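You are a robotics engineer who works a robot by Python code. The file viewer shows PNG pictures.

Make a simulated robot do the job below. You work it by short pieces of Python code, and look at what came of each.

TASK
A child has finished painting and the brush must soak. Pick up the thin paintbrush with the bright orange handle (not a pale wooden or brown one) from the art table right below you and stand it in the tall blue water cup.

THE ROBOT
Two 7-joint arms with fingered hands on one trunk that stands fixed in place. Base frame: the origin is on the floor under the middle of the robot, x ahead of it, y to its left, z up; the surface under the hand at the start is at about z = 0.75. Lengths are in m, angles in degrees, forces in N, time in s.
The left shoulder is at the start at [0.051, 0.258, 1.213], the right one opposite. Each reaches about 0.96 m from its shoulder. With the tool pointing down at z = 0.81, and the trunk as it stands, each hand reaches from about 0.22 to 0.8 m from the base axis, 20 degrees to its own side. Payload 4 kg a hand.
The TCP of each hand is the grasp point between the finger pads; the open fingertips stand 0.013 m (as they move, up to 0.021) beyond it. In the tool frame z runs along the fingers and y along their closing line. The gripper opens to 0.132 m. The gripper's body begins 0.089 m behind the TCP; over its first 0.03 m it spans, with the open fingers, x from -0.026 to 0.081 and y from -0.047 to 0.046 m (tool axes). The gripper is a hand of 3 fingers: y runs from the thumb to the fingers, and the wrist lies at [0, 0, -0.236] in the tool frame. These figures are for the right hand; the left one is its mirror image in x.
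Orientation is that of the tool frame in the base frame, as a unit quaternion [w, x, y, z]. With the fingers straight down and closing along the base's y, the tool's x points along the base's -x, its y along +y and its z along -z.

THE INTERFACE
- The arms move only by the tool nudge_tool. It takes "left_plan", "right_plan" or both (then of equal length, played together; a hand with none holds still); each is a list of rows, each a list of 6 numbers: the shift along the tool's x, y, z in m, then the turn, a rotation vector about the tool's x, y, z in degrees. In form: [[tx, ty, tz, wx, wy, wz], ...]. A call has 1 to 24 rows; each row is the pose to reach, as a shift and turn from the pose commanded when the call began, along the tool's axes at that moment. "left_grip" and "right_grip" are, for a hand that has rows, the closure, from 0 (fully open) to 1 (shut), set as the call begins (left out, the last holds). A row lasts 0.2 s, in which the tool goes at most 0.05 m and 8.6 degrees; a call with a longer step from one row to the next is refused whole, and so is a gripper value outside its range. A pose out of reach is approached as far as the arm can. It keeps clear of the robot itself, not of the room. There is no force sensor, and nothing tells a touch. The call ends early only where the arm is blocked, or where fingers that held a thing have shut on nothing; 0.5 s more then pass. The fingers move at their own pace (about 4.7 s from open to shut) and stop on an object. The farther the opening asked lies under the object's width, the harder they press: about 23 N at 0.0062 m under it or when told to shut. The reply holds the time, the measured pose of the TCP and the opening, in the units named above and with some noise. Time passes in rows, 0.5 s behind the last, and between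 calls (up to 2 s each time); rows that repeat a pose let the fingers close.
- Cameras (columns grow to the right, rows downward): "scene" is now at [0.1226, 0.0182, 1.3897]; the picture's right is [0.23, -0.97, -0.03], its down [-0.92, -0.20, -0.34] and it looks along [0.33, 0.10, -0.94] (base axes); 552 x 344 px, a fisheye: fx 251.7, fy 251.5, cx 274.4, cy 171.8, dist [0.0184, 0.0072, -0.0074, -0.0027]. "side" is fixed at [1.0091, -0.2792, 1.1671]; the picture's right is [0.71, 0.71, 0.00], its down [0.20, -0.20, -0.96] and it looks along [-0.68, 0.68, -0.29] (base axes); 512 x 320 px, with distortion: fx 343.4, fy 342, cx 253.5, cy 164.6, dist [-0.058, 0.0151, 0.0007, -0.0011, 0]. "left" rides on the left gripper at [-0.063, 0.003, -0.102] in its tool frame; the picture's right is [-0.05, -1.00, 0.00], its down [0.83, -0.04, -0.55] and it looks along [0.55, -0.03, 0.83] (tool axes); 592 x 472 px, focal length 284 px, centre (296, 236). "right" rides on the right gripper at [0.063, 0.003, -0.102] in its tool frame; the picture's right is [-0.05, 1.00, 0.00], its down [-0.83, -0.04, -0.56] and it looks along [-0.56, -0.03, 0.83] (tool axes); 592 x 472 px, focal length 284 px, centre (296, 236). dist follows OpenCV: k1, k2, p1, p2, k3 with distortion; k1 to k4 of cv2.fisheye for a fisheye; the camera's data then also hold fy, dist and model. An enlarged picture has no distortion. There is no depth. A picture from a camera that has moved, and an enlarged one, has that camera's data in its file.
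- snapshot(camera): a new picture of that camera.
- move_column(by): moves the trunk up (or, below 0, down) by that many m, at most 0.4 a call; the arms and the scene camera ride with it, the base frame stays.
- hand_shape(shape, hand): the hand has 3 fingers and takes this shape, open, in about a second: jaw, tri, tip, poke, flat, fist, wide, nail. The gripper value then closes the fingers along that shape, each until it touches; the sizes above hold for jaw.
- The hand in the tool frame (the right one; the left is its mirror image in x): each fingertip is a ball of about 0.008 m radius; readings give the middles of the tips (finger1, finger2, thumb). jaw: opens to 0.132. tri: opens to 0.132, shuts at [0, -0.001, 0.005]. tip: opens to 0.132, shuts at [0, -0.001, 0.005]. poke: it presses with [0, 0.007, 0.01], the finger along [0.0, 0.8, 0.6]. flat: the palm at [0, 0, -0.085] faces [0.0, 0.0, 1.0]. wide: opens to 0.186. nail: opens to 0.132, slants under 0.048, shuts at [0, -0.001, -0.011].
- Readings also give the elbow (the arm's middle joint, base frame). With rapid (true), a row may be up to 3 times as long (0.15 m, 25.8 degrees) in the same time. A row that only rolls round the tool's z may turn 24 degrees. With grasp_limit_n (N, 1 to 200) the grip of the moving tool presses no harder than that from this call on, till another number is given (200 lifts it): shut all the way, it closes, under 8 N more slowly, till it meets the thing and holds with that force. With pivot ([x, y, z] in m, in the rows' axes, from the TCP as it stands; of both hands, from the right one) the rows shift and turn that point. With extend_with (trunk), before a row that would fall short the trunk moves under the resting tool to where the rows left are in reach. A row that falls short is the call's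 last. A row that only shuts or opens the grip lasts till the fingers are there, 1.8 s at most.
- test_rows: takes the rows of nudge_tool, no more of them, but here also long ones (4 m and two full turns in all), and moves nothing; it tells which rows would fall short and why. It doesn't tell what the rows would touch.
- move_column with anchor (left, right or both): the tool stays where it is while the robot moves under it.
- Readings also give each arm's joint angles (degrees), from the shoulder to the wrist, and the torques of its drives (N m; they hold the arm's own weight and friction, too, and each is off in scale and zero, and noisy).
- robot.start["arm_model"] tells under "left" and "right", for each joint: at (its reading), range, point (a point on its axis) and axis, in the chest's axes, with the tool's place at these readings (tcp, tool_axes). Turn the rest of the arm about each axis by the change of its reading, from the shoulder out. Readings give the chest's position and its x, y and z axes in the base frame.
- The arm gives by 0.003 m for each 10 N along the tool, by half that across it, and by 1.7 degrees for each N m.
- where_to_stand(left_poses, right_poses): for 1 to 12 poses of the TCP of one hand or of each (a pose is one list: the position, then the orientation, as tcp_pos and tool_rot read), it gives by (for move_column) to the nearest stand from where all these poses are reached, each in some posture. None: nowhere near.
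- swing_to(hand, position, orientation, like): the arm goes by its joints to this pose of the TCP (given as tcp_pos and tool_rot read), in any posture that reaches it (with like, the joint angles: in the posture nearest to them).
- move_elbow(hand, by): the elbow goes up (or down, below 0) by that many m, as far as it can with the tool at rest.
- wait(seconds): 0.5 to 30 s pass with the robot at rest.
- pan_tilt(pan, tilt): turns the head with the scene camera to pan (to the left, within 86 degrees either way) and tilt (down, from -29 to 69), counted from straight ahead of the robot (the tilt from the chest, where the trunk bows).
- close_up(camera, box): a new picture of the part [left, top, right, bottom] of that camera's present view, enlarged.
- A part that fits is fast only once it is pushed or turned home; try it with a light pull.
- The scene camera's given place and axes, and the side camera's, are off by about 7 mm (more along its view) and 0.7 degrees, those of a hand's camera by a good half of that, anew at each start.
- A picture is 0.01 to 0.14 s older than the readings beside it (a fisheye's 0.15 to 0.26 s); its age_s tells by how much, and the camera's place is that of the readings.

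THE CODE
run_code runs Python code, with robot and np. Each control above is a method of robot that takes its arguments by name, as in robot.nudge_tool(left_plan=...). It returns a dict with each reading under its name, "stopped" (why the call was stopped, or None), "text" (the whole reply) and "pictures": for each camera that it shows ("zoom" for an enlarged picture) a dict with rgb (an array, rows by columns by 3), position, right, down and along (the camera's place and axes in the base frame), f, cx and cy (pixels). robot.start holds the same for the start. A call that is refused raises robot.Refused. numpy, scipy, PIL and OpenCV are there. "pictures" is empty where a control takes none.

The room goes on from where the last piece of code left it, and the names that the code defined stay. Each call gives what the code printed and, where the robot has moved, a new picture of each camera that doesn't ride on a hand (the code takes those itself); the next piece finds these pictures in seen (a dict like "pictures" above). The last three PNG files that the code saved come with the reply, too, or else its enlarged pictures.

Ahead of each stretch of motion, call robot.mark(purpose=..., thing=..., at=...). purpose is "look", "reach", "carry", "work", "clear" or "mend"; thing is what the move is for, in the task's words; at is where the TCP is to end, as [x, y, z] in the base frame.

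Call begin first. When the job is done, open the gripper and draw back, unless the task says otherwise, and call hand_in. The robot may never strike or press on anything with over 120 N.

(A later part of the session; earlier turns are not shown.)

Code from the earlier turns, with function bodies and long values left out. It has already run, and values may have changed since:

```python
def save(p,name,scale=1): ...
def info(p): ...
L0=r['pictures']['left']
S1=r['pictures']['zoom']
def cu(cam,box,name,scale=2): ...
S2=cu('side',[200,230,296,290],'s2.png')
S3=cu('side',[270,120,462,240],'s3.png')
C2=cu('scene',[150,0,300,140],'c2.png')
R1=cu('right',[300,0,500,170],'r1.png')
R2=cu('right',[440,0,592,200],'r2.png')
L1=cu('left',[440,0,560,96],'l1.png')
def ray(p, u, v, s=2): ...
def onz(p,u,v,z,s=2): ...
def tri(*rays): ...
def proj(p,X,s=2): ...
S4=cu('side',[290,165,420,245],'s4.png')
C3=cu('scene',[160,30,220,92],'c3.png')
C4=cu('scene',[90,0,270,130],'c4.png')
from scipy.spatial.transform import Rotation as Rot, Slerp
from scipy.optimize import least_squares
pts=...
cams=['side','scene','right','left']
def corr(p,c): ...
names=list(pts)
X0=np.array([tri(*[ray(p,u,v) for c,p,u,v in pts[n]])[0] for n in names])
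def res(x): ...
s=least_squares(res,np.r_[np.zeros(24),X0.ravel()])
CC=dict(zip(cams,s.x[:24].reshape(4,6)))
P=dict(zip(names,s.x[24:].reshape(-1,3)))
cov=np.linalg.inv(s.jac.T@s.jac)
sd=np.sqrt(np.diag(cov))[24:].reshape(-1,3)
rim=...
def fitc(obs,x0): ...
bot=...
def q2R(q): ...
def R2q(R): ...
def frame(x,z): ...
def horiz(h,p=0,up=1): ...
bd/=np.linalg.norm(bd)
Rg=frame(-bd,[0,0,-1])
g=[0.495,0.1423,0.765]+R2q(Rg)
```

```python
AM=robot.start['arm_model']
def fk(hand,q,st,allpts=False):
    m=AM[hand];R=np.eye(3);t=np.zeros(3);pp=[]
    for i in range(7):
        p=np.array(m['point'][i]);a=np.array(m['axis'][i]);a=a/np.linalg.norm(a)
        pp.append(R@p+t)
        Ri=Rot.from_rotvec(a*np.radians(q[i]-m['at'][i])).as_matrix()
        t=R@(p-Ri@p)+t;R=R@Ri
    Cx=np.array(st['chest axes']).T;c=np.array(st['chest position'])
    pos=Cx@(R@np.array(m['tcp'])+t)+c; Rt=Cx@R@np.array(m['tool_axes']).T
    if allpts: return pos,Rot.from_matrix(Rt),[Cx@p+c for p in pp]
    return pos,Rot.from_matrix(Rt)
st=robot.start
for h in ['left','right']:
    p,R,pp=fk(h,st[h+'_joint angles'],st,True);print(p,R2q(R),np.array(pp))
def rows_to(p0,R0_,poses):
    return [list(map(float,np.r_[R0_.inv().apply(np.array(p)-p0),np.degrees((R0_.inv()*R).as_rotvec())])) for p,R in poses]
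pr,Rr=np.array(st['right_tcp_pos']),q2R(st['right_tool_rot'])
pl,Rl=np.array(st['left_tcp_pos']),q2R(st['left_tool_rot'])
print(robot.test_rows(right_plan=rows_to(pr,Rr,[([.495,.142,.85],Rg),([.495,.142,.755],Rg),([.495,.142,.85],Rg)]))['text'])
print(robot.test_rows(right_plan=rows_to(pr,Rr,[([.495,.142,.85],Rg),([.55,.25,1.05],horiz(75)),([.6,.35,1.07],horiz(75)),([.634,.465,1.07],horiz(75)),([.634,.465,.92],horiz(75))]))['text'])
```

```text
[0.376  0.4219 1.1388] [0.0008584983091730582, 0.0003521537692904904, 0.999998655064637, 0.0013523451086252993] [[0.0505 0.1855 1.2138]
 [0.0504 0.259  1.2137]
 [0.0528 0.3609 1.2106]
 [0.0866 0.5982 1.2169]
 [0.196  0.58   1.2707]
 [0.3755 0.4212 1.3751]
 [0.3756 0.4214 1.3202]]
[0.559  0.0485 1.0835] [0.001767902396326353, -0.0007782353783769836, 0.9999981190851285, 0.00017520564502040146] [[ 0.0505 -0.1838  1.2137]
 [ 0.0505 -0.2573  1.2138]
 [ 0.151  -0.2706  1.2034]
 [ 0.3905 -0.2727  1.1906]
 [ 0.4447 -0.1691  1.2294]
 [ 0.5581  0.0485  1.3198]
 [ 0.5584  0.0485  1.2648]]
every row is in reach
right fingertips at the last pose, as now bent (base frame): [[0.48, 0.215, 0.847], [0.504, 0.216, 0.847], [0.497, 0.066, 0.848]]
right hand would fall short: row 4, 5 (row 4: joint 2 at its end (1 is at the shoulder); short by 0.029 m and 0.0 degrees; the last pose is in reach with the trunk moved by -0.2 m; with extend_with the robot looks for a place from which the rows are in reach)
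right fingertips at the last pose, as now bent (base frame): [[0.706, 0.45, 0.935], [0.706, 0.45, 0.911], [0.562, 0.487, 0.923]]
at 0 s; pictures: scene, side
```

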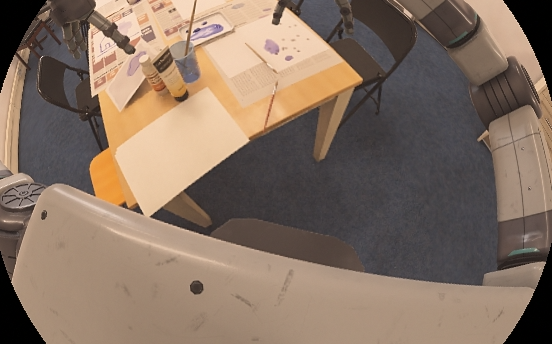

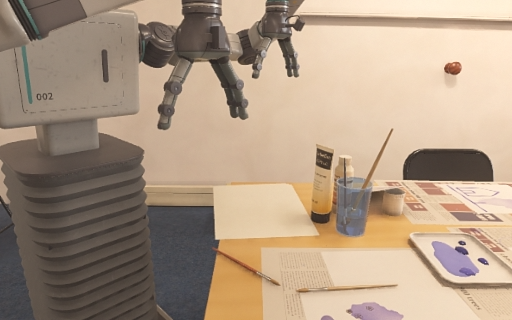

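```python
def ik(hand,p,R,q0,st,wreg=0.0003,margin=1):
    rg=np.array(AM[hand]['range'])
    def f(q):
        pp,RR=fk(hand,q,st)
        return np.r_[(pp-p)*10,(RR*R.inv()).as_rotvec()*2,(q-q0)*wreg]
    s=least_squares(f,np.clip(q0,rg[:,0]+margin+.01,rg[:,1]-margin-.01),bounds=(rg[:,0]+margin,rg[:,1]-margin))
    return s.x,np.linalg.norm(s.fun[:6])
def interp(pa,Ra,pb,Rb,n):
    sl=Slerp([0,1],Rot.concatenate([Ra,Rb]))
    return [(np.array(pa)+(np.array(pb)-np.array(pa))*t,sl(t)) for t in np.linspace(0,1,n+1)[1:]]
def follow(hand,way,st):
    q=np.array(st[hand+'_joint angles']);p,R=np.array(st[hand+'_tcp_pos']),q2R(st[hand+'_tool_rot'])
    for pb,Rb in way:
        em=0
        for pi,Ri in interp(p,R,pb,Rb,8):
            q,e=ik(hand,pi,Ri,q,st);em=max(em,e)
        p,R=pb,Rb
        print(np.round(pb,3),np.round(q),round(em,4),'elbow',fk(hand,q,st,True)[2][3])
Rz=lambda a:Rot.from_euler('z',a,degrees=True)
A=[([.49,.142,.9],Rg),([.49,.142,.755],Rg),([.49,.142,.9],Rg),([.55,.3,1.07],horiz(70)),([.634,.465,1.07],horiz(70)),([.634,.465,.92],horiz(70))]
print('A');follow('left',A,st);print(robot.test_rows(left_plan=rows_to(pl,Rl,A))['text'])
for sg in (1,-1):
    RgB=Rz(180)*Rg
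    B=[([.42,.3,1.0],Rz(90*sg)*Rg),([.49,.142,.9],RgB),([.49,.142,.755],RgB),([.49,.142,.9],RgB),([.55,.3,1.07],horiz(70,0,-1)),([.634,.465,1.07],horiz(70,0,-1)),([.634,.465,.92],horiz(70,0,-1))]
    print('B',sg);follow('left',B,st);print(robot.test_rows(left_plan=rows_to(pl,Rl,B))['text'])
print('right');follow('right',A,st)
```

```text
A
[0.49  0.142 0.9  ] [  57.   37.  -51.  101. -119.  106.  -39.] 0.0005 elbow [0.2846 0.4419 1.0461]
[0.49  0.142 0.755] [  48.   35.  -57.   92. -128.   91.  -43.] 0.0 elbow [0.2556 0.4344 1.0051]
[0.49  0.142 0.9  ] [  57.   37.  -51.  101. -119.  106.  -39.] 0.0 elbow [0.2847 0.442  1.0462]
[0.55 0.3  1.07] [ 129.    5. -146.   97. -110.  114. -126.] 0.0002 elbow [0.3535 0.2692 1.3702]
[0.634 0.465 1.07 ] [ 125.   27. -146.   90. -136.  105. -141.] 0.0 elbow [0.3373 0.3984 1.3351]
[0.634 0.465 0.92 ] [ 104.   22. -145.   75. -139.  102. -131.] 0.0 elbow [0.3739 0.3671 1.226 ]
left hand would fall short: row 4, 5, 6 (row 4: the arm would meet the other arm; short by 0.23 m and 128.0 degrees; another posture of the arm reaches the last pose; with extend_with the robot looks for a place from which the rows are in reach)
left fingertips at the last pose, as now bent (base frame): [[0.705, 0.444, 0.911], [0.704, 0.444, 0.935], [0.564, 0.494, 0.922]]
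B 1
[0.42 0.3  1.  ] [  47.   63.  -28.  118. -102.  112.   43.] 0.0003 elbow [0.1806 0.5536 1.1013]
[0.49  0.142 0.9  ] [  48.   31.  -39.  102. -129.  114.  136.] 0.0001 elbow [0.2693 0.4143 1.003 ]
[0.49  0.142 0.755] [  39.   31.  -44.   94. -137.   97.  131.] 0.0 elbow [0.2308 0.4128 0.9684]
[0.49  0.142 0.9  ] [  48.   31.  -39.  102. -129.  114.  136.] 0.0 elbow [0.2693 0.4145 1.0032]
[0.55 0.3  1.07] [ 129.    5. -146.   97. -110.  114.   54.] 0.0002 elbow [0.3536 0.2692 1.3701]
[0.634 0.465 1.07 ] [ 125.   27. -146.   90. -136.  105.   39.] 0.0 elbow [0.3373 0.3984 1.335 ]
[0.634 0.465 0.92 ] [ 104.   22. -145.   75. -139.  102.   49.] 0.0 elbow [0.3739 0.367  1.226 ]
left hand would fall short: row 2, 3, 4, 5, 6, 7 (row 2: joint 7 at its end (1 is at the shoulder); short by 0.03 m and 41.0 degrees; another posture of the arm reaches the last pose; with extend_with the robot looks for a place from which the rows are in reach)
left fingertips at the last pose, as now bent (base frame): [[0.565, 0.495, 0.934], [0.565, 0.495, 0.91], [0.705, 0.443, 0.923]]
B -1
[0.42 0.3  1.  ] [  49.   64.  -31.  118. -101.  111. -137.] 0.0003 elbow [0.1795 0.5578 1.1115]
[0.49  0.142 0.9  ] [ 135.   19. -146.  116.  -94.   40. -171.] 0.7851 elbow [0.3228 0.3553 1.3954]
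[0.49  0.142 0.755] [ 114.   17. -146.  103. -104.   37. -171.] 0.7519 elbow [0.3734 0.3432 1.2849]
[0.49  0.142 0.9  ] [ 135.   19. -146.  116.  -94.   40. -171.] 0.7851 elbow [0.3228 0.3553 1.3954]
[0.55 0.3  1.07] [ 143.  -22. -146.  143. -107.   93. -171.] 3.7798 elbow [0.2827 0.1154 1.4184]
[0.634 0.465 1.07 ] [ 150.  -22. -146.  143. -104.   88. -171.] 4.608 elbow [0.2554 0.1154 1.4457]
[0.634 0.465 0.92 ] [ 143.  -22. -146.  143. -107.   82. -171.] 4.6599 elbow [0.2822 0.1154 1.4189]
left hand would fall short: row 2, 3, 4, 5, 6, 7 (row 2: joint 7 at its end (1 is at the shoulder); short by 0.092 m and 43.0 degrees; another posture of the arm reaches the last pose; with extend_with the robot looks for a place from which the rows are in reach)
left fingertips at the last pose, as now bent (base frame): [[0.565, 0.495, 0.934], [0.565, 0.495, 0.91], [0.705, 0.443, 0.923]]
right
[0.49  0.142 0.9  ] [ 78.  -1. -83.  88.  70. -97.  -5.] 0.0 elbow [ 0.3718 -0.2224  1.1047]
[0.49  0.142 0.755] [ 68.  -3. -92.  77.  62. -83. -10.] 0.0 elbow [ 0.3464 -0.2092  1.0509]
[0.49  0.142 0.9  ] [ 78.  -1. -83.  88.  70. -96.  -5.] 0.0 elbow [ 0.3719 -0.2224  1.1048]
[0.55 0.3  1.07] [ 31. -13. -45.  97.  42. -37.  63.] 0.0002 elbow [ 0.2034 -0.1571  0.9258]
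[0.634 0.465 1.07 ] [ 82. -22. -87.  49. 107.   3.  58.] 0.2342 elbow [ 0.3436 -0.1009  1.1363]
[0.634 0.465 0.92 ] [ 68. -22. -90.  46.  89.   8.  64.] 0.5397 elbow [ 0.3145 -0.1009  1.0647]
at 0 s; pictures: scene, side
```

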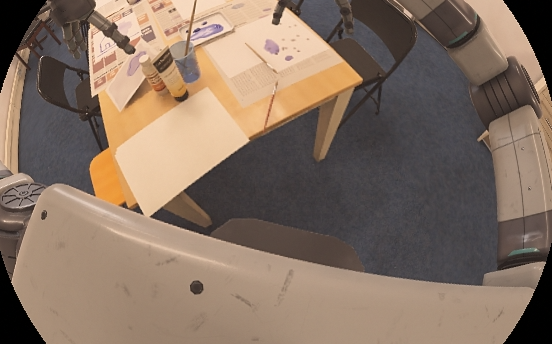

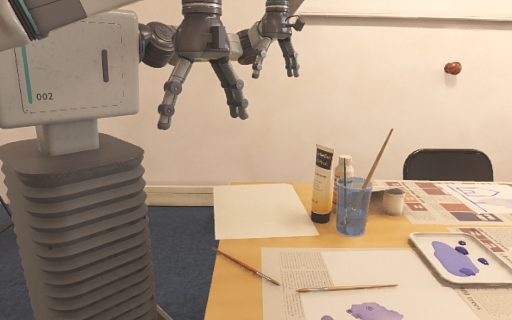

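```python
def wts(p,R,hand='right'):
    r=robot.where_to_stand(**{hand+'_poses':[list(map(float,p))+R2q(R)]}); return r['by']
for z in [1.4,1.2,1.0,0.8,0.6]:
    lo,hi=.5,1.4;out=None
    for i in range(8):
        m=(lo+hi)/2;b=wts([m,-.257,z],horiz(0))
        if b is None: hi=m
        else: lo=m;out=b
    print(z,round(lo,3),out)
st2=dict(st);st2['chest position']=np.array(st['chest position'])+[0,0,-.2]
follow('right',A,st2)
print([onz(corr(L1,CC['left']),u,v,.7554) for u,v in [(219,665),(1044,0)]])
```

```text
1.4 0.95 0.0
1.2 1.034 -0.2
1.0 1.073 -0.2
0.8 1.052 -0.2
0.6 0.964 -0.2
[0.49  0.142 0.9  ] [ 105.   -1.  -80.   87.   97. -101.   -3.] 0.0003 elbow [ 0.3859 -0.2213  1.0644]
[0.49  0.142 0.755] [ 94.   1. -91.  90.  87. -89.  -2.] 0.0 elbow [ 0.3901 -0.2295  0.9967]
[0.49  0.142 0.9  ] [ 105.   -1.  -80.   87.   97. -101.   -3.] 0.0 elbow [ 0.3859 -0.2213  1.0644]
[0.55 0.3  1.07] [ 63.  -6. -54. 100.  36. -39. 104.] 0.0003 elbow [ 0.3377 -0.1977  0.8396]
[0.634 0.465 1.07 ] [100. -22. -90.  50.  63.  -2. 120.] 0.1754 elbow [ 0.3532 -0.1009  1.0304]
[0.634 0.465 0.92 ] [ 89. -22. -89.  50. 113.   2.  58.] 0.1901 elbow [ 0.3505 -0.1009  0.97  ]
[array([0.4279, 0.1813, 0.7554]), array([0.5085, 0.0999, 0.7554])]
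at 0 s; pictures: scene, side
```

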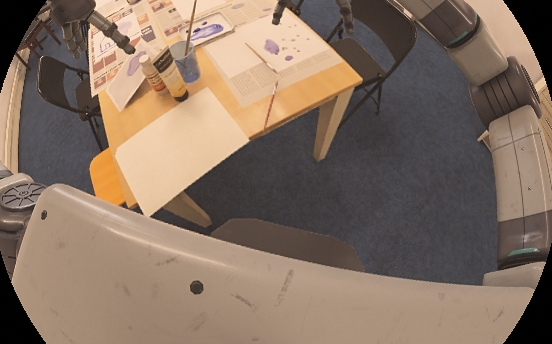

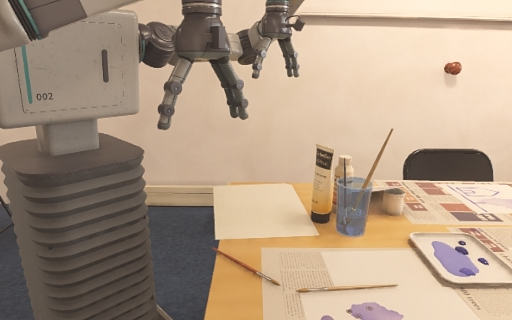

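```python
robot.mark(purpose='reach',thing='thin paintbrush with the bright orange handle',at=[0.49,0.142,0.76])
r=robot.hand_shape(shape='nail',hand='right')
print(r['right_fingertips'],r['right_opening'])
r=robot.move_column(by=-0.12)
print(r['text']); st=r
```

```text
[[0.0127, 0.0747, 0.0054], [-0.0119, 0.0743, 0.0048], [-0.0004, -0.0752, 0.0037]] 0.1319
time: 2.9
left_tcp_pos: [0.3789, 0.4235, 1.0169]
left_tool_rot: [-0.003, 0.001, 1.0, -0.001]
left_opening: 0.1316
left_shape: jaw
left_fingertips: [[-0.0125, 0.0742, 0.0055], [0.0115, 0.0738, 0.0053], [0.0, -0.0751, 0.0045]]
left_joint angles: [60.6, 112.7, -24.5, 120.3, -64.9, 99.7, -70.7]
left_joint torques: [5.64, 8.62, 6.96, -4.19, 0.62, -0.17, -0.03]
left_elbow: [0.0433, 0.5773, 1.1783]
right_tcp_pos: [0.5599, 0.0489, 0.9615]
right_tool_rot: [0.001, 0.001, 1.0, -0.002]
right_opening: 0.1319
right_shape: nail
right_fingertips: [[0.0127, 0.0747, 0.0054], [-0.0119, 0.0743, 0.0048], [-0.0004, -0.0752, 0.0037]]
right_joint angles: [98.8, 9.1, -64.0, 99.0, 85.4, -115.6, -3.0]
right_joint torques: [24.54, -1.54, 9.11, -2.38, -1.09, 0.22, 0.15]
right_elbow: [0.4433, -0.2862, 1.0421]
trunk travel left (down, up): [-0.125, 0.337]
chest position: [0.069, 0.0018, 1.0851]
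chest axes: [[0.9574, -0.0005, -0.2889], [0.0, 1.0, -0.0019], [0.2889, 0.0019, 0.9573]]
head pan, tilt: [13.2, 63.0]
at 3 s; pictures: scene, side
```

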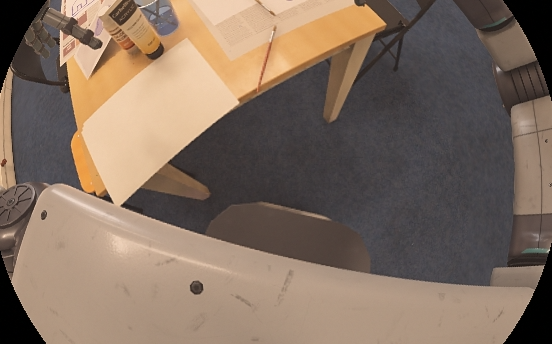

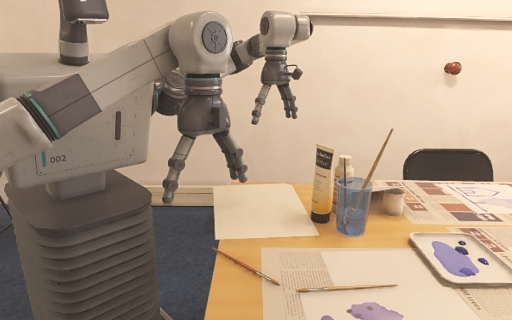

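```python
pr,Rr=np.array(st['right_tcp_pos']),q2R(st['right_tool_rot'])
for h in [60,70,80]:
    W=[([.49,.142,.755],Rg),([.49,.142,.85],Rg),([.55,.25,1.05],horiz(h)),([.634,.465,1.07],horiz(h)),([.634,.465,.92],horiz(h))]
    print(h,robot.test_rows(right_plan=rows_to(pr,Rr,W))['text'])
    follow('right',W,st)
R3=cu('right',[280,0,592,250],'r3.png'); st_R3=st
```

```text
60 right hand would fall short: row 4, 5 (row 4: joint 2, 7 at its end (1 is at the shoulder); short by 0.005 m and 0.0 degrees; another posture of the arm reaches the last pose; with extend_with the robot looks for a place from which the rows are in reach)
right fingertips at the last pose, as now bent (base frame): [[0.702, 0.432, 0.932], [0.702, 0.432, 0.908], [0.572, 0.506, 0.921]]
[0.49  0.142 0.755] [ 84.   1. -83.  97.  68. -98.   2.] 0.0 elbow [ 0.4186 -0.2331  0.948 ]
[0.49  0.142 0.85 ] [  90.   -1.  -75.   99.   76. -107.    4.] 0.0 elbow [ 0.4309 -0.2248  0.987 ]
[0.55 0.25 1.05] [ 36. -18. -49. 116.  11. -51.  87.] 0.0002 elbow [ 0.2274 -0.1334  0.7835]
[0.634 0.465 1.07 ] [ 93. -22. -85.  57.  -7. -17. 171.] 0.0917 elbow [ 0.399  -0.1027  1.0087]
[0.634 0.465 0.92 ] [ 73. -22. -80.  51. -29. -10. 171.] 0.2541 elbow [ 0.3598 -0.103   0.9134]
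70 right hand would fall short: row 5 (row 5: joint 2 at its end (1 is at the shoulder); short by 0.118 m and 0.0 degrees; another posture of the arm reaches the last pose; with extend_with the robot looks for a place from which the rows are in reach)
right fingertips at the last pose, as now bent (base frame): [[0.706, 0.444, 0.933], [0.706, 0.445, 0.909], [0.566, 0.494, 0.921]]
[0.49  0.142 0.755] [ 84.   1. -83.  97.  68. -98.   2.] 0.0 elbow [ 0.4186 -0.2331  0.948 ]
[0.49  0.142 0.85 ] [  90.   -1.  -75.   99.   76. -107.    4.] 0.0 elbow [ 0.4309 -0.2248  0.987 ]
[0.55 0.25 1.05] [ 42. -12. -45. 115.  31. -52.  81.] 0.0002 elbow [ 0.2651 -0.1644  0.7903]
[0.634 0.465 1.07 ] [ 94. -22. -84.  53.   6.  -4. 159.] 0.0345 elbow [ 0.3998 -0.1027  1.0121]
[0.634 0.465 0.92 ] [ 77. -22. -79.  54.  53.  -1.  93.] 0.1596 elbow [ 0.3704 -0.1031  0.9316]
80 right hand would fall short: row 5 (row 5: joint 2 at its end (1 is at the shoulder); short by 0.048 m and 0.0 degrees; the last pose is in reach with the trunk moved by -0.1 m; with extend_with the robot looks for a place from which the rows are in reach)
right fingertips at the last pose, as now bent (base frame): [[0.709, 0.457, 0.933], [0.709, 0.457, 0.909], [0.562, 0.482, 0.921]]
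[0.49  0.142 0.755] [ 84.   1. -83.  97.  68. -98.   2.] 0.0 elbow [ 0.4186 -0.2331  0.948 ]
[0.49  0.142 0.85 ] [  90.   -1.  -75.   99.   76. -107.    4.] 0.0 elbow [ 0.4309 -0.2248  0.987 ]
[0.55 0.25 1.05] [ 49.  -7. -42. 113.  51. -52.  73.] 0.0001 elbow [ 0.3023 -0.1945  0.8059]
[0.634 0.465 1.07 ] [100. -22. -76.  54. 108. -12.  58.] 0.005 elbow [ 0.4057 -0.1035  1.0492]
[0.634 0.465 0.92 ] [ 86. -22. -75.  49. 128. -12.  23.] 0.1175 elbow [ 0.39   -0.1036  0.9756]
r3.png {'position': array([0.4983, 0.0539, 1.0629]), 'right': array([ 0.0524,  0.9987, -0.0029]), 'down': array([ 0.8289, -0.0419,  0.5579]), 'along': array([ 0.5569, -0.0317, -0.83  ]), 'f': 535.7, 'cx': 33.2, 'cy': 445.6, 'age_s': 0.021} (472, 592, 3)
at 3 s; pictures: scene, side, r3.png
```

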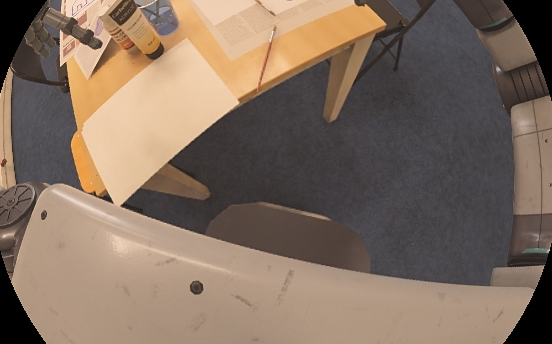

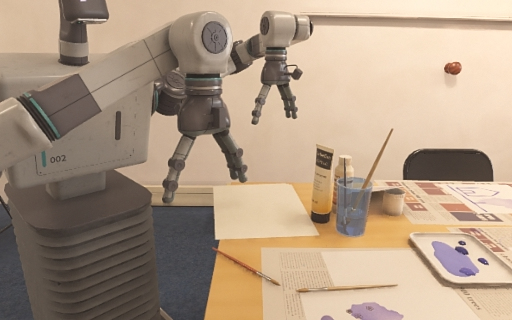

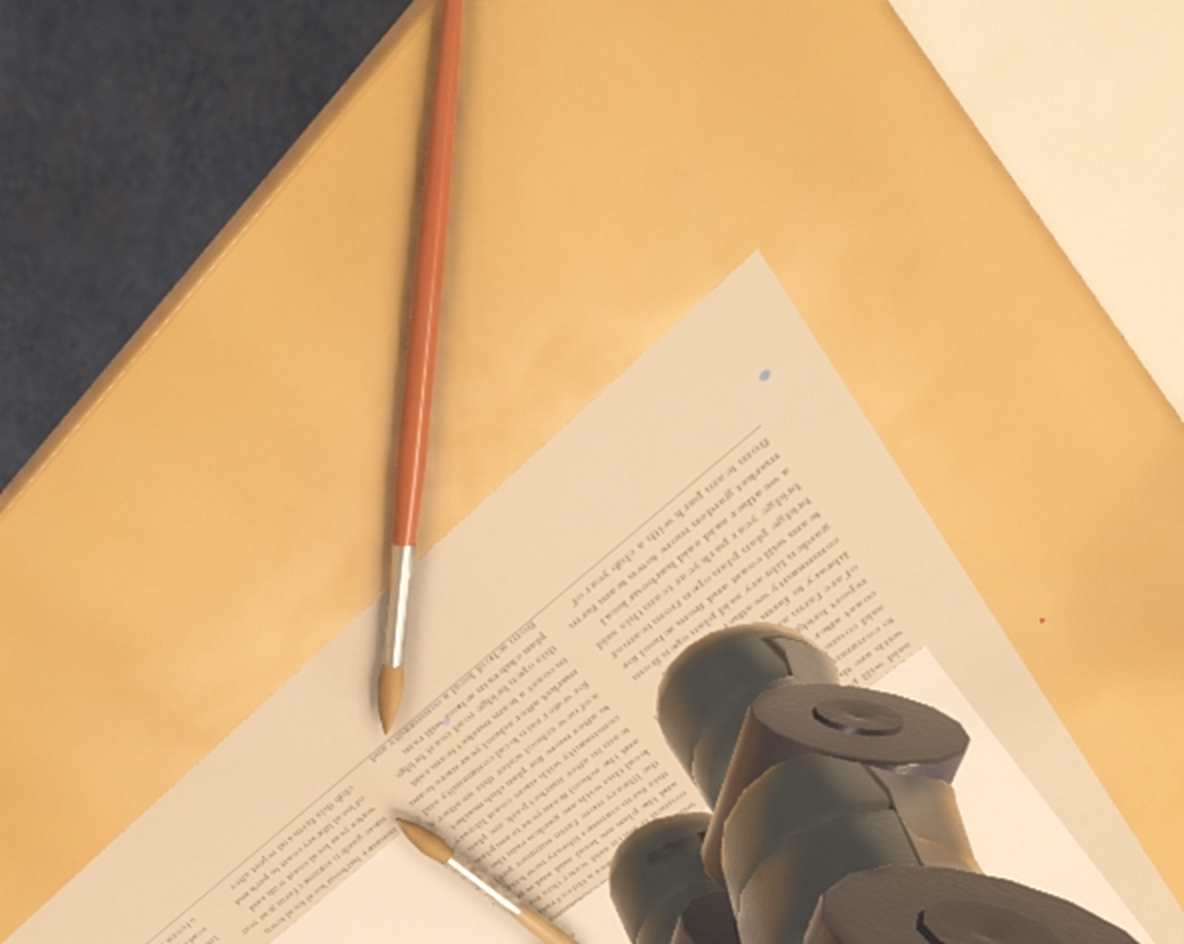

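```python
def fake(by):
    s=dict(st);k=by/-.12
    s['chest position']=np.array(st['chest position'])+k*np.array([0.05,0,-0.135])
    s['chest axes']=Rot.from_euler('y',16.8+9.6*k,degrees=True).as_matrix().T
    s['right_tcp_pos']=np.array(st['right_tcp_pos'])+[0,0,by]
    s['left_tcp_pos']=np.array(st['left_tcp_pos'])+[0,0,by]
    return s
for by in (-.08,-.11):
  s2=fake(by)
  print('left',ik('left',s2['left_tcp_pos'],Rl,np.array(st['left_joint angles']),s2))
  for h in [65,75,85]:
    print(by,h)
    W=[([.49,.142,.755],Rg),([.49,.142,.85],Rg),([.55,.25,1.05],horiz(h)),([.634,.465,1.07],horiz(h)),([.634,.465,.92],horiz(h))]
    follow('right',W,s2)
```

```text
left (array([ 72.1252, 119.269 , -29.2618, 122.7411, -60.9079,  98.5886,
       -74.0131]), np.float64(9.50521607167379e-05))
-0.08 65
[0.49  0.142 0.755] [  99.    1.  -78.  105.   79. -105.   10.] 0.0 elbow [ 0.4659 -0.2314  0.9023]
[0.49  0.142 0.85 ] [ 105.   -2.  -69.  103.   87. -112.   11.] 0.0 elbow [ 0.4719 -0.2163  0.9474]
[0.55 0.25 1.05] [ 60. -14. -50. 119.  18. -60. 101.] 0.0002 elbow [ 0.3454 -0.1513  0.735 ]
[0.634 0.465 1.07 ] [109. -22. -82.  62.  13. -20. 158.] 0.0008 elbow [ 0.4382 -0.1029  0.9673]
[0.634 0.465 0.92 ] [ 89. -22. -82.  57. -20. -12. 171.] 0.011 elbow [ 0.4133 -0.1027  0.8603]
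-0.08 75
[0.49  0.142 0.755] [  99.    1.  -78.  105.   79. -105.   10.] 0.0 elbow [ 0.4659 -0.2314  0.9023]
[0.49  0.142 0.85 ] [ 105.   -2.  -69.  103.   87. -112.   11.] 0.0 elbow [ 0.4719 -0.2163  0.9474]
[0.55 0.25 1.05] [ 64. -10. -46. 118.  37. -57.  93.] 0.0002 elbow [ 0.3676 -0.1759  0.7456]
[0.634 0.465 1.07 ] [107. -22. -73.  63.  48. -16. 117.] 0.0004 elbow [ 0.438  -0.1038  0.9568]
[0.634 0.465 0.92 ] [ 88. -21. -76.  62.  35.  -9. 113.] 0.0 elbow [ 0.4144 -0.1059  0.8588]
-0.08 85
[0.49  0.142 0.755] [  99.    1.  -78.  105.   79. -105.   10.] 0.0 elbow [ 0.4659 -0.2314  0.9023]
[0.49  0.142 0.85 ] [ 105.   -2.  -69.  103.   87. -112.   11.] 0.0 elbow [ 0.4719 -0.2163  0.9474]
[0.55 0.25 1.05] [ 69.  -6. -42. 115.  57. -55.  85.] 0.0002 elbow [ 0.3917 -0.2011  0.7638]
[0.634 0.465 1.07 ] [113. -22. -69.  56. 105. -20.  64.] 0.0017 elbow [ 0.4391 -0.1046  0.993 ]
[0.634 0.465 0.92 ] [ 95. -22. -69.  57. 106. -18.  46.] 0.0001 elbow [ 0.4289 -0.107   0.8975]
left (array([ 76.6447, 121.7247, -30.59  , 123.8632, -59.4768,  98.7073,
       -75.1464]), np.float64(0.00012155897622723798))
-0.11 65
[0.49  0.142 0.755] [ 104.    0.  -76.  106.   83. -107.   12.] 0.0001 elbow [ 0.4819 -0.2286  0.8884]
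[0.49  0.142 0.85 ] [ 112.   -3.  -67.  102.   91. -114.   13.] 0.0 elbow [ 0.4847 -0.212   0.9358]
[0.55 0.25 1.05] [ 69. -14. -51. 120.  19. -62. 107.] 0.0002 elbow [ 0.3863 -0.1548  0.7262]
[0.634 0.465 1.07 ] [116. -22. -81.  64.  19. -22. 157.] 0.0006 elbow [ 0.4503 -0.1031  0.956 ]
[0.634 0.465 0.92 ] [ 93. -22. -80.  62.  -8. -17. 160.] 0.0001 elbow [ 0.4292 -0.1029  0.8347]
-0.11 75
[0.49  0.142 0.755] [ 104.    0.  -76.  106.   83. -107.   12.] 0.0001 elbow [ 0.4819 -0.2286  0.8884]
[0.49  0.142 0.85 ] [ 112.   -3.  -67.  102.   91. -114.   13.] 0.0 elbow [ 0.4847 -0.212   0.9358]
[0.55 0.25 1.05] [ 72. -10. -46. 119.  37. -59. 100.] 0.0002 elbow [ 0.4024 -0.1774  0.7349]
[0.634 0.465 1.07 ] [113. -22. -73.  64.  49. -18. 120.] 0.0003 elbow [ 0.4509 -0.104   0.9433]
[0.634 0.465 0.92 ] [ 92. -21. -75.  65.  32. -12. 118.] 0.0 elbow [ 0.4319 -0.108   0.8343]
-0.11 85
[0.49  0.142 0.755] [ 104.    0.  -76.  106.   83. -107.   12.] 0.0001 elbow [ 0.4819 -0.2286  0.8884]
[0.49  0.142 0.85 ] [ 112.   -3.  -67.  102.   91. -114.   13.] 0.0 elbow [ 0.4847 -0.212   0.9358]
[0.55 0.25 1.05] [ 76.  -6. -43. 115.  56. -56.  91.] 0.0002 elbow [ 0.4216 -0.2018  0.7518]
[0.634 0.465 1.07 ] [118. -22. -68.  58. 100. -20.  72.] 0.0011 elbow [ 0.4502 -0.1049  0.9723]
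[0.634 0.465 0.92 ] [102. -20. -73.  63.  99. -14.  60.] 0.0001 elbow [ 0.4507 -0.117   0.8829]
at 3 s; pictures: none, as the robot has not moved
```

```python
r=robot.move_column(by=-0.10); st=r
def brief(r):
    for k in ['stopped','time','right_tcp_pos','right_tool_rot','right_opening','right_fingertips','right_joint angles','right_joint torques','right_elbow','left_tcp_pos','chest position']: print(k,r.get(k))
brief(r)
def cur(): return np.array(st['right_tcp_pos']),q2R(st['right_tool_rot'])
def ease(pa,Ra,pb,Rb,n):
    sl=Slerp([0,1],Rot.concatenate([Ra,Rb]));out=[]
    for t in np.linspace(0,1,n+1)[1:]:
        s=min(1,t*t*(3-2*t));out.append((np.array(pa)+(np.array(pb)-np.array(pa))*s,sl(s)))
    return out
if r['stopped'] is None and abs(r['left_tcp_pos'][0]-.38)<.02:
    p0,R0_=cur()
    way=ease(p0,R0_,[.489,.1421,.80],Rg,16)
    r=robot.nudge_tool(right_plan=rows_to(p0,R0_,way),right_grip=0.85); st=r; brief(r)
    R4=robot.snapshot(camera='right'); st=R4 if 'right_tcp_pos' in R4 else st; brief(R4); R4=R4['pictures']['right']; save(R4,'r4.png',2); print(info(R4))
    S5=cu('side',[170,195,314,285],'s5.png')
```

```text
stopped None
time 4.7
right_tcp_pos [0.5615, 0.049, 0.8625]
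right_tool_rot [-0.001, -0.001, 1.0, 0.002]
right_opening 0.1319
right_fingertips [[0.0127, 0.0747, 0.0054], [-0.0119, 0.0743, 0.0048], [-0.0004, -0.0752, 0.0037]]
right_joint angles [114.7, 11.2, -63.3, 107.7, 95.0, -115.5, 6.7]
right_joint torques [23.17, -2.67, 8.15, -3.77, -1.09, 0.23, 0.3]
right_elbow [0.503, -0.2978, 0.94]
left_tcp_pos [0.3779, 0.4236, 0.9177]
chest position [0.1318, 0.0021, 0.9604]
stopped None
time 9.1
right_tcp_pos [0.4895, 0.1421, 0.7977]
right_tool_rot [-0.001, -0.013, 1.0, -0.004]
right_opening 0.0207
right_fingertips [[0.0115, 0.0175, -0.011], [-0.0118, 0.018, -0.0114], [-0.0004, -0.0189, -0.0118]]
right_joint angles [124.3, 2.0, -80.3, 107.8, 99.2, -97.7, 15.5]
right_joint torques [21.39, 1.01, 10.48, -3.9, -0.98, 0.22, 0.27]
right_elbow [0.499, -0.2401, 0.9853]
left_tcp_pos [0.3798, 0.4233, 0.9145]
chest position [0.1309, 0.0016, 0.9586]
stopped None
time None
right_tcp_pos None
right_tool_rot None
right_opening None
right_fingertips None
right_joint angles None
right_joint torques None
right_elbow None
left_tcp_pos None
chest position None
{'position': array([0.4264, 0.146 , 0.9004]), 'right': array([ 0.0264,  0.9997, -0.0067]), 'down': array([ 0.8319, -0.0181,  0.5547]), 'along': array([ 0.5544, -0.0202, -0.832 ]), 'f': 283.7, 'cx': 296.0, 'cy': 236.0, 'age_s': 0.026}
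s5.png {'position': array([ 1.0091, -0.2792,  1.1671]), 'right': array([0.708 , 0.7062, 0.    ]), 'down': array([ 0.2035, -0.204 , -0.9576]), 'along': array([-0.6762,  0.678 , -0.2882]), 'f': 1201.8, 'cx': 296.5, 'cy': -107.0, 'age_s': 0.028} (320, 512, 3)
at 9 s; pictures: scene, side, r4.png, s5.png
```

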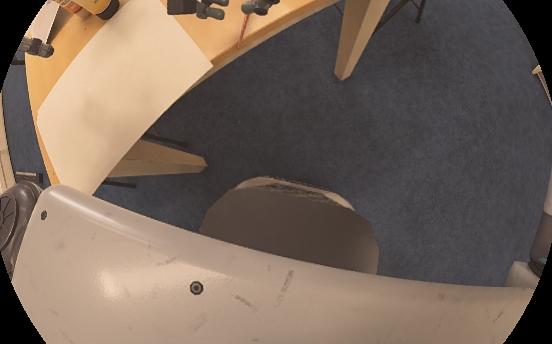

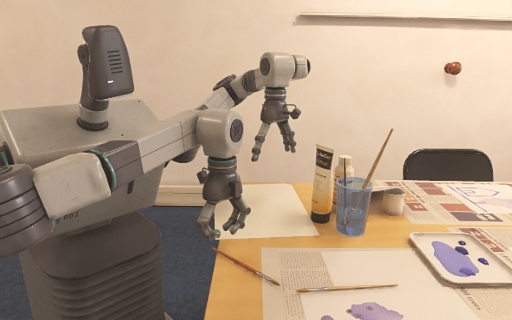

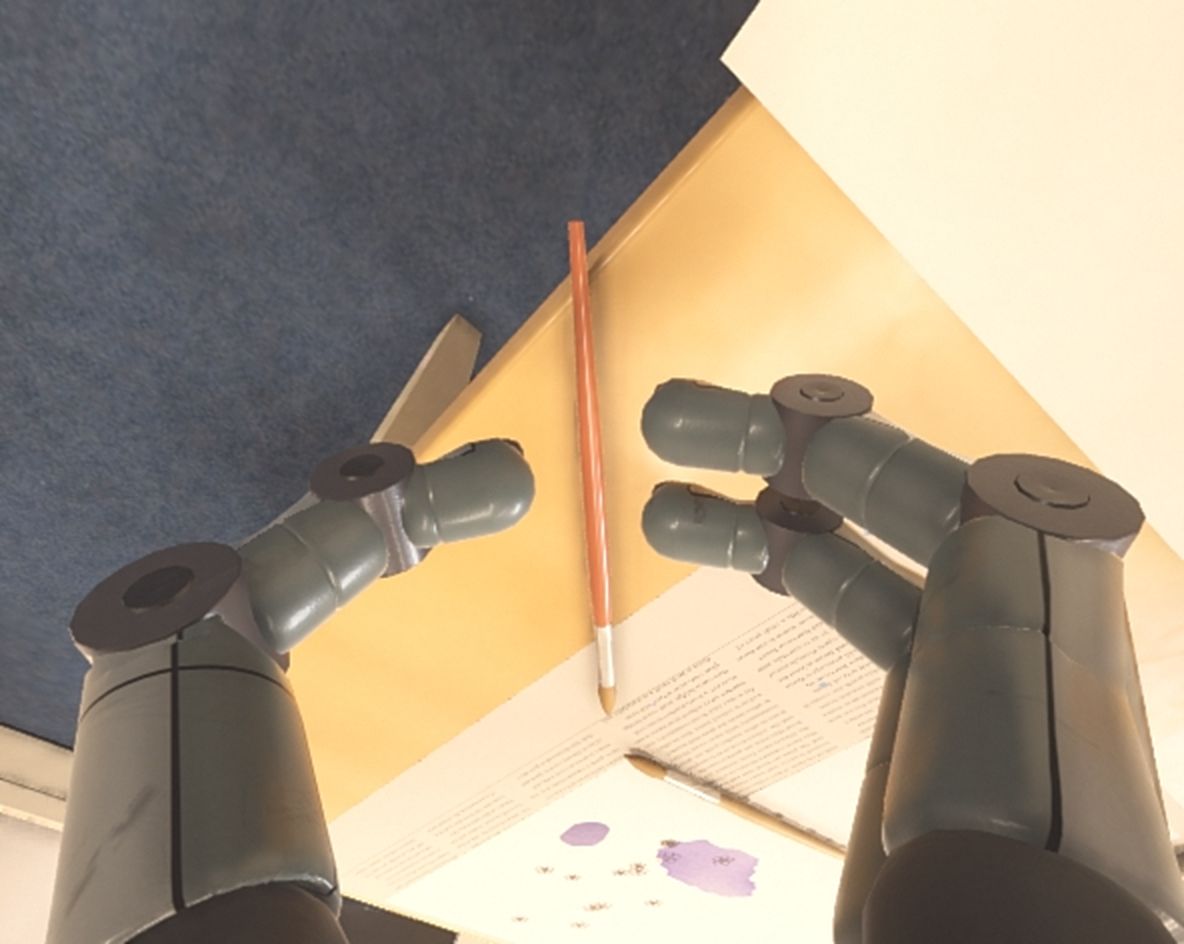

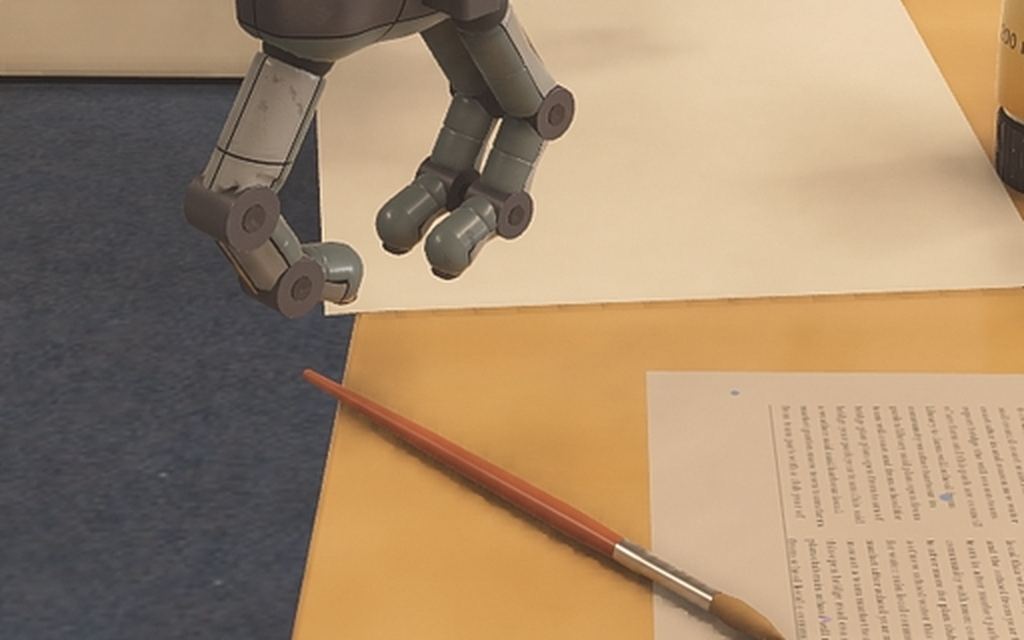

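```python
st_R4=st
R5=cu('right',[200,160,400,320],'r5.png')
R6=cu('right',[180,10,400,186],'r6.png')
S6=cu('side',[185,200,271,254],'s6.png')
p0,R0_=cur()
for t in st['right_fingertips']:
    X=p0+R0_.apply(t); print(X,proj(R5,X),proj(corr(S6,CC['side']),X))
```

```text
r5.png {'position': array([0.4264, 0.146 , 0.9004]), 'right': array([ 0.0264,  0.9997, -0.0067]), 'down': array([ 0.8319, -0.0181,  0.5547]), 'along': array([ 0.5544, -0.0202, -0.832 ]), 'f': 837.0, 'cx': 284.2, 'cy': 224.2, 'age_s': 0.026} (472, 592, 3)
r6.png {'position': array([0.4264, 0.146 , 0.9004]), 'right': array([ 0.0264,  0.9997, -0.0067]), 'down': array([ 0.8319, -0.0181,  0.5547]), 'along': array([ 0.5544, -0.0202, -0.832 ]), 'f': 760.9, 'cx': 312.1, 'cy': 606.1, 'age_s': 0.026} (472, 592, 3)
s6.png {'position': array([ 1.0091, -0.2792,  1.1671]), 'right': array([0.708 , 0.7062, 0.    ]), 'down': array([ 0.2035, -0.204 , -0.9576]), 'along': array([-0.6762,  0.678 , -0.2882]), 'f': 2010.6, 'cx': 405.7, 'cy': -208.3, 'age_s': 0.028} (320, 512, 3)
[0.4776 0.1594 0.8086] [814.7396 311.0514] [487.6927 348.5715]
[0.5008 0.1605 0.8089] [812.8916 605.2363] [573.9946 386.8388]
[0.4904 0.1233 0.8096] [262.747  498.8308] [380.7395 432.6319]
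at 9 s; pictures: r5.png, r6.png, s6.png
```

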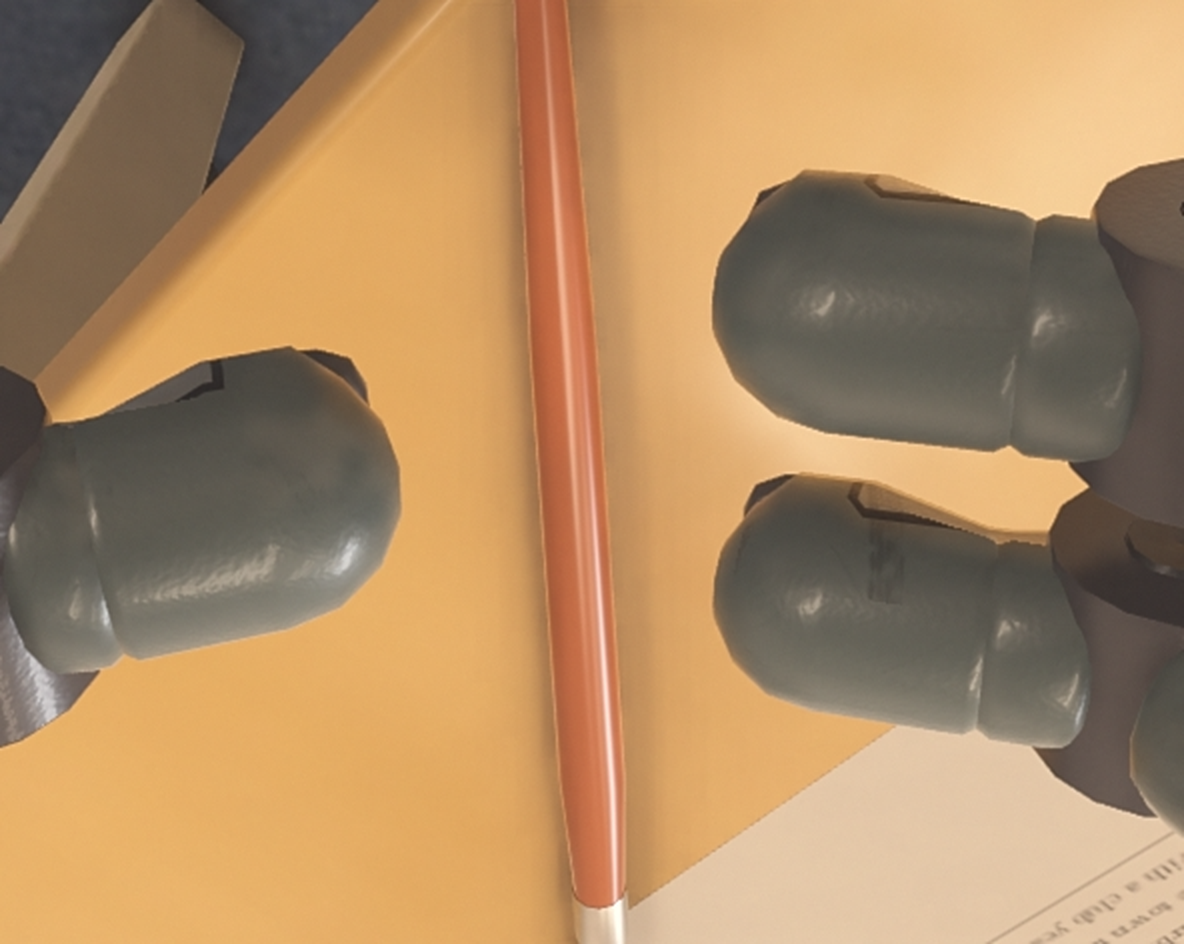

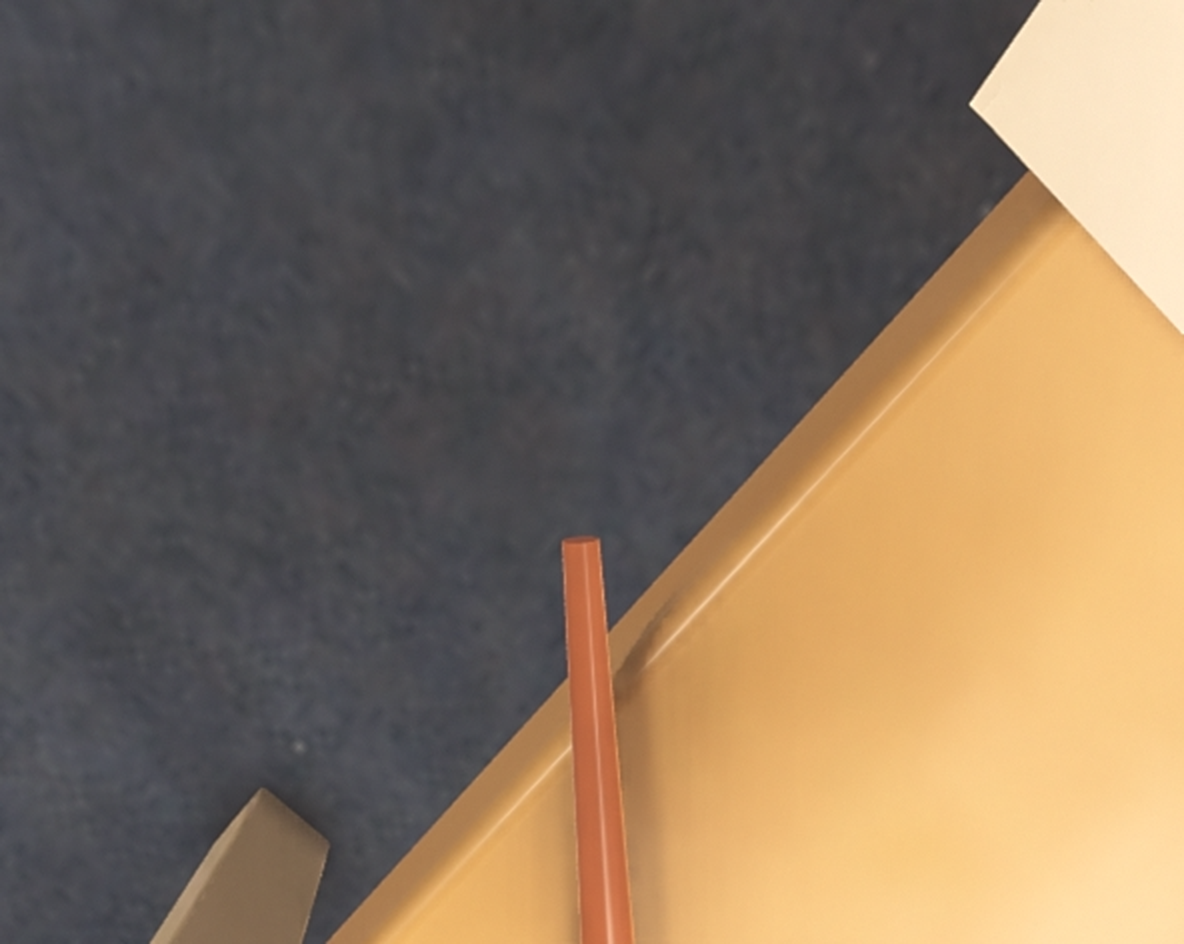

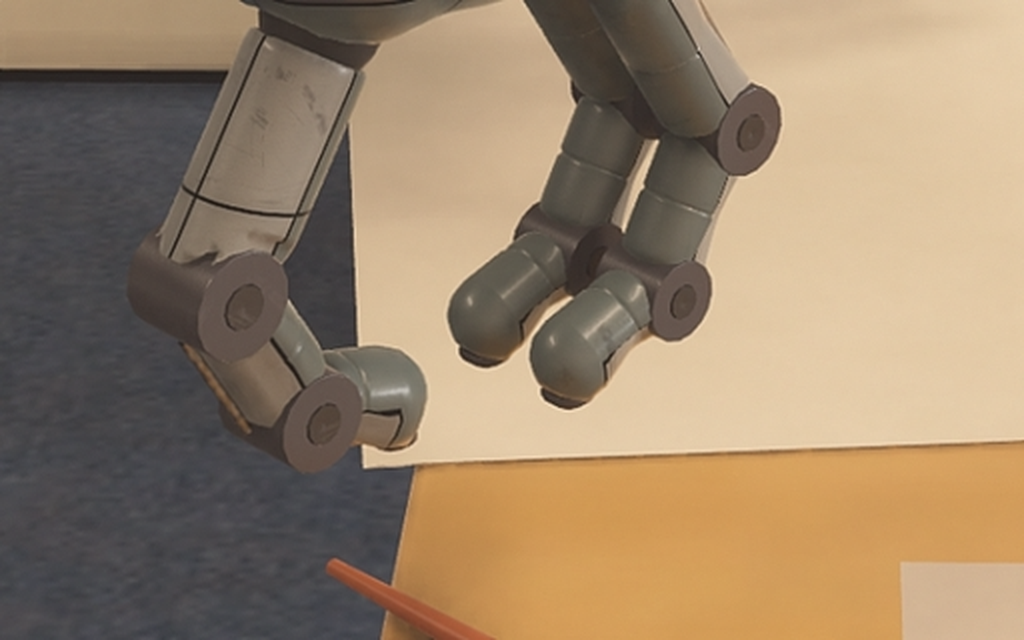

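```python
def corr2(p,c):
    # offset expressed in the camera's own axes
    q=dict(p);B=np.c_[p['right'],p['down'],p['along']]
    q['position']=p['position']+B@c[:3]
    B2=B@Rot.from_rotvec(c[3:]).as_matrix()
    q['right'],q['down'],q['along']=B2.T
    return q
pts['tip']+=[('right',R3,386,734),('right',R4,609,714)]
pts['end']+=[('right',R6,581,540)]
pts['ferrule']+=[('right',R3,404,545),('right',R5,600,900)]
pts['newsc']+=[('right',R3,758,249)]
pts['bluedot']+=[('right',R3,765,375)]
pts['reddot']+=[('right',R3,1042,620)]
pts['paletip']+=[('right',R3,395,818),('right',R4,624,756)]
pts['paperc2']+=[('right',R6,969,104)]
F=[p0+R0_.apply(t) for t in st['right_fingertips']]
known=[(F[0],'side',S6,486,319),(F[1],'side',S6,569,359),(F[2],'side',S6,386,389),(F[0],'right',R5,842,303),(F[1],'right',R5,828,591),(F[2],'right',R5,276,485)]
def bundle():
    global CC,P,names
    names=list(pts)
    X0=np.array([tri(*[ray(p,u,v) for c,p,u,v in pts[n]])[0] for n in names])
    def rr(p,c,X,u,v,sig):
        o,d=ray(corr2(p,c),u,v); e=np.cross(X-o,d); return list(e/sig)
    def res(x):
        C=x[:24].reshape(4,6);X=x[24:].reshape(-1,3);r=[]
        for i,c in enumerate(cams):
            k=1 if i<2 else .55
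            r+=list(C[i,:3]/(np.array([.004,.004,.007])*k))+list(C[i,3:]/(np.radians(.45)*k))
        for n,Xi in zip(names,X):
            for c,p,u,v in pts[n]: r+=rr(p,C[cams.index(c)],Xi,u,v,.0008)
        for Xi,c,p,u,v in known: r+=rr(p,C[cams.index(c)],Xi,u,v,.001)
        z=[X[names.index(n)][2] for n in ['newsc','bluedot','reddot']]
        r+=[(z[0]-z[1])/.0005,(z[0]-z[2])/.0005]
        r+=[(X[names.index(n)][2]-z[0]-.0005)/.001 for n in ['paperc','paperc2','paperc3']]
        return np.array(r)
    s=least_squares(res,np.r_[np.zeros(24),X0.ravel()])
    CC=dict(zip(cams,s.x[:24].reshape(4,6)));P=dict(zip(names,s.x[24:].reshape(-1,3)))
    print(s.cost)
    for c in cams: print(c,CC[c][:3],np.degrees(CC[c][3:]))
    sd=np.sqrt(np.diag(np.linalg.inv(s.jac.T@s.jac)))[24:].reshape(-1,3)
    for n,d in zip(names,sd): print(n,P[n],d)
corr=corr2
bundle()
print('rim',fitc(rim,[.6,.44,.87,.04]));print('bot',fitc(bot,[.6,.44,.755,.035]))
print([onz(corr(R6,CC['right']),u,v,P['newsc'][2]) for u,v in [(1050,225),(385,935)]])
print([onz(corr(R5,CC['right']),u,v,P['newsc'][2]+.004) for u,v in [(541,5),(560,300),(580,600)]])
```

```text
20.71998646547998
side [-0.0033  0.0039 -0.0059] [-0.1305 -0.135  -0.1886]
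scene [ 0.0029 -0.0003 -0.0051] [-0.0733  0.3434 -0.595 ]
right [-0.0009 -0.0002  0.0008] [-0.5064 -0.1313  0.07  ]
left [-0.0002 -0.002   0.0026] [ 0.1678 -0.0445  0.0465]
tip [0.6543 0.1448 0.7536] [0.001  0.0008 0.001 ]
end [0.4532 0.139  0.7533] [0.0008 0.0007 0.001 ]
ferrule [0.5942 0.1425 0.7549] [0.0009 0.0007 0.0009]
newsc [0.5264 0.2234 0.7495] [0.0009 0.0008 0.001 ]
bluedot [0.5557 0.2346 0.7495] [0.0009 0.0009 0.001 ]
paperc [0.5884 0.3692 0.75  ] [0.0011 0.0012 0.0012]
reddot [0.6286 0.3385 0.7495] [0.0011 0.0012 0.0011]
paperc2 [0.4222 0.1716 0.7495] [0.0008 0.0007 0.001 ]
brownend [0.7299 0.3909 1.0369] [0.0018 0.0018 0.0014]
darkend [0.5782 0.4782 0.9275] [0.0015 0.0018 0.0014]
darktip [0.63   0.4191 0.7527] [0.0013 0.0015 0.0015]
tubeR [0.5718 0.4354 0.9561] [0.0015 0.0017 0.0013]
tubeL [0.5022 0.4557 0.9561] [0.0014 0.0018 0.0014]
bottle [0.5494 0.5298 0.9154] [0.0015 0.002  0.0016]
paletip [0.6849 0.1513 0.7543] [0.001  0.0008 0.001 ]
paperc3 [0.3056 0.606  0.75  ] [0.0017 0.0021 0.0014]
leanc [0.4399 0.6663 0.7519] [0.0019 0.0032 0.0033]
rim (array([0.6276, 0.4498, 0.8784, 0.0461]), np.float64(0.0035398546702163636))
bot (array([0.6274, 0.45  , 0.7485, 0.0367]), np.float64(0.0011480639331795037))
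[array([0.4308, 0.179 , 0.7495]), array([0.4923, 0.1166, 0.7495])]
[array([0.4778, 0.14  , 0.7535]), array([0.5079, 0.1408, 0.7535]), array([0.5464, 0.1418, 0.7535])]
at 9 s; pictures: none, as the robot has not moved
```

```python
G=np.array([0.496,0.1408,0.7472])
robot.mark(purpose='reach',thing='thin paintbrush with the bright orange handle',at=G.tolist())
p0,R0_=cur()
way=[([.493,.1414,.787],Rg),([.496,.1408,.773],Rg),([.496,.1408,.761],Rg),([.496,.1408,.753],Rg),([.496,.1408,.749],Rg),(G,Rg)]
r=robot.nudge_tool(right_plan=rows_to(p0,R0_,way)); st=r; brief(r)
R7=cu('right',[200,130,400,290],'r7.png')
S7=cu('side',[190,228,276,282],'s7.png')
```

```text
stopped None
time 10.5
right_tcp_pos [0.4963, 0.1417, 0.7473]
right_tool_rot [0.002, -0.014, 1.0, 0.001]
right_opening 0.0207
right_fingertips [[0.0115, 0.0175, -0.011], [-0.0118, 0.018, -0.0114], [-0.0004, -0.0189, -0.0118]]
right_joint angles [121.0, 3.3, -85.6, 109.3, 93.9, -93.2, 14.7]
right_joint torques [21.05, 0.81, 10.14, -3.04, -1.1, 0.3, 0.24]
right_elbow [0.5033, -0.2449, 0.9618]
left_tcp_pos [0.3799, 0.4233, 0.9145]
chest position [0.1309, 0.0016, 0.9588]
r7.png {'position': array([0.4333, 0.1434, 0.8494]), 'right': array([0.025 , 0.9997, 0.0025]), 'down': array([ 0.8288, -0.0222,  0.559 ]), 'along': array([ 0.5589, -0.0119, -0.8291]), 'f': 837.0, 'cx': 284.2, 'cy': 312.7, 'age_s': 0.046} (472, 592, 3)
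s7.png {'position': array([ 1.0091, -0.2792,  1.1671]), 'right': array([0.708 , 0.7062, 0.    ]), 'down': array([ 0.2035, -0.204 , -0.9576]), 'along': array([-0.6762,  0.678 , -0.2882]), 'f': 1998.0, 'cx': 375.7, 'cy': -371.1, 'age_s': 0.014} (320, 512, 3)
at 11 s; pictures: scene, side, r7.png, s7.png
```

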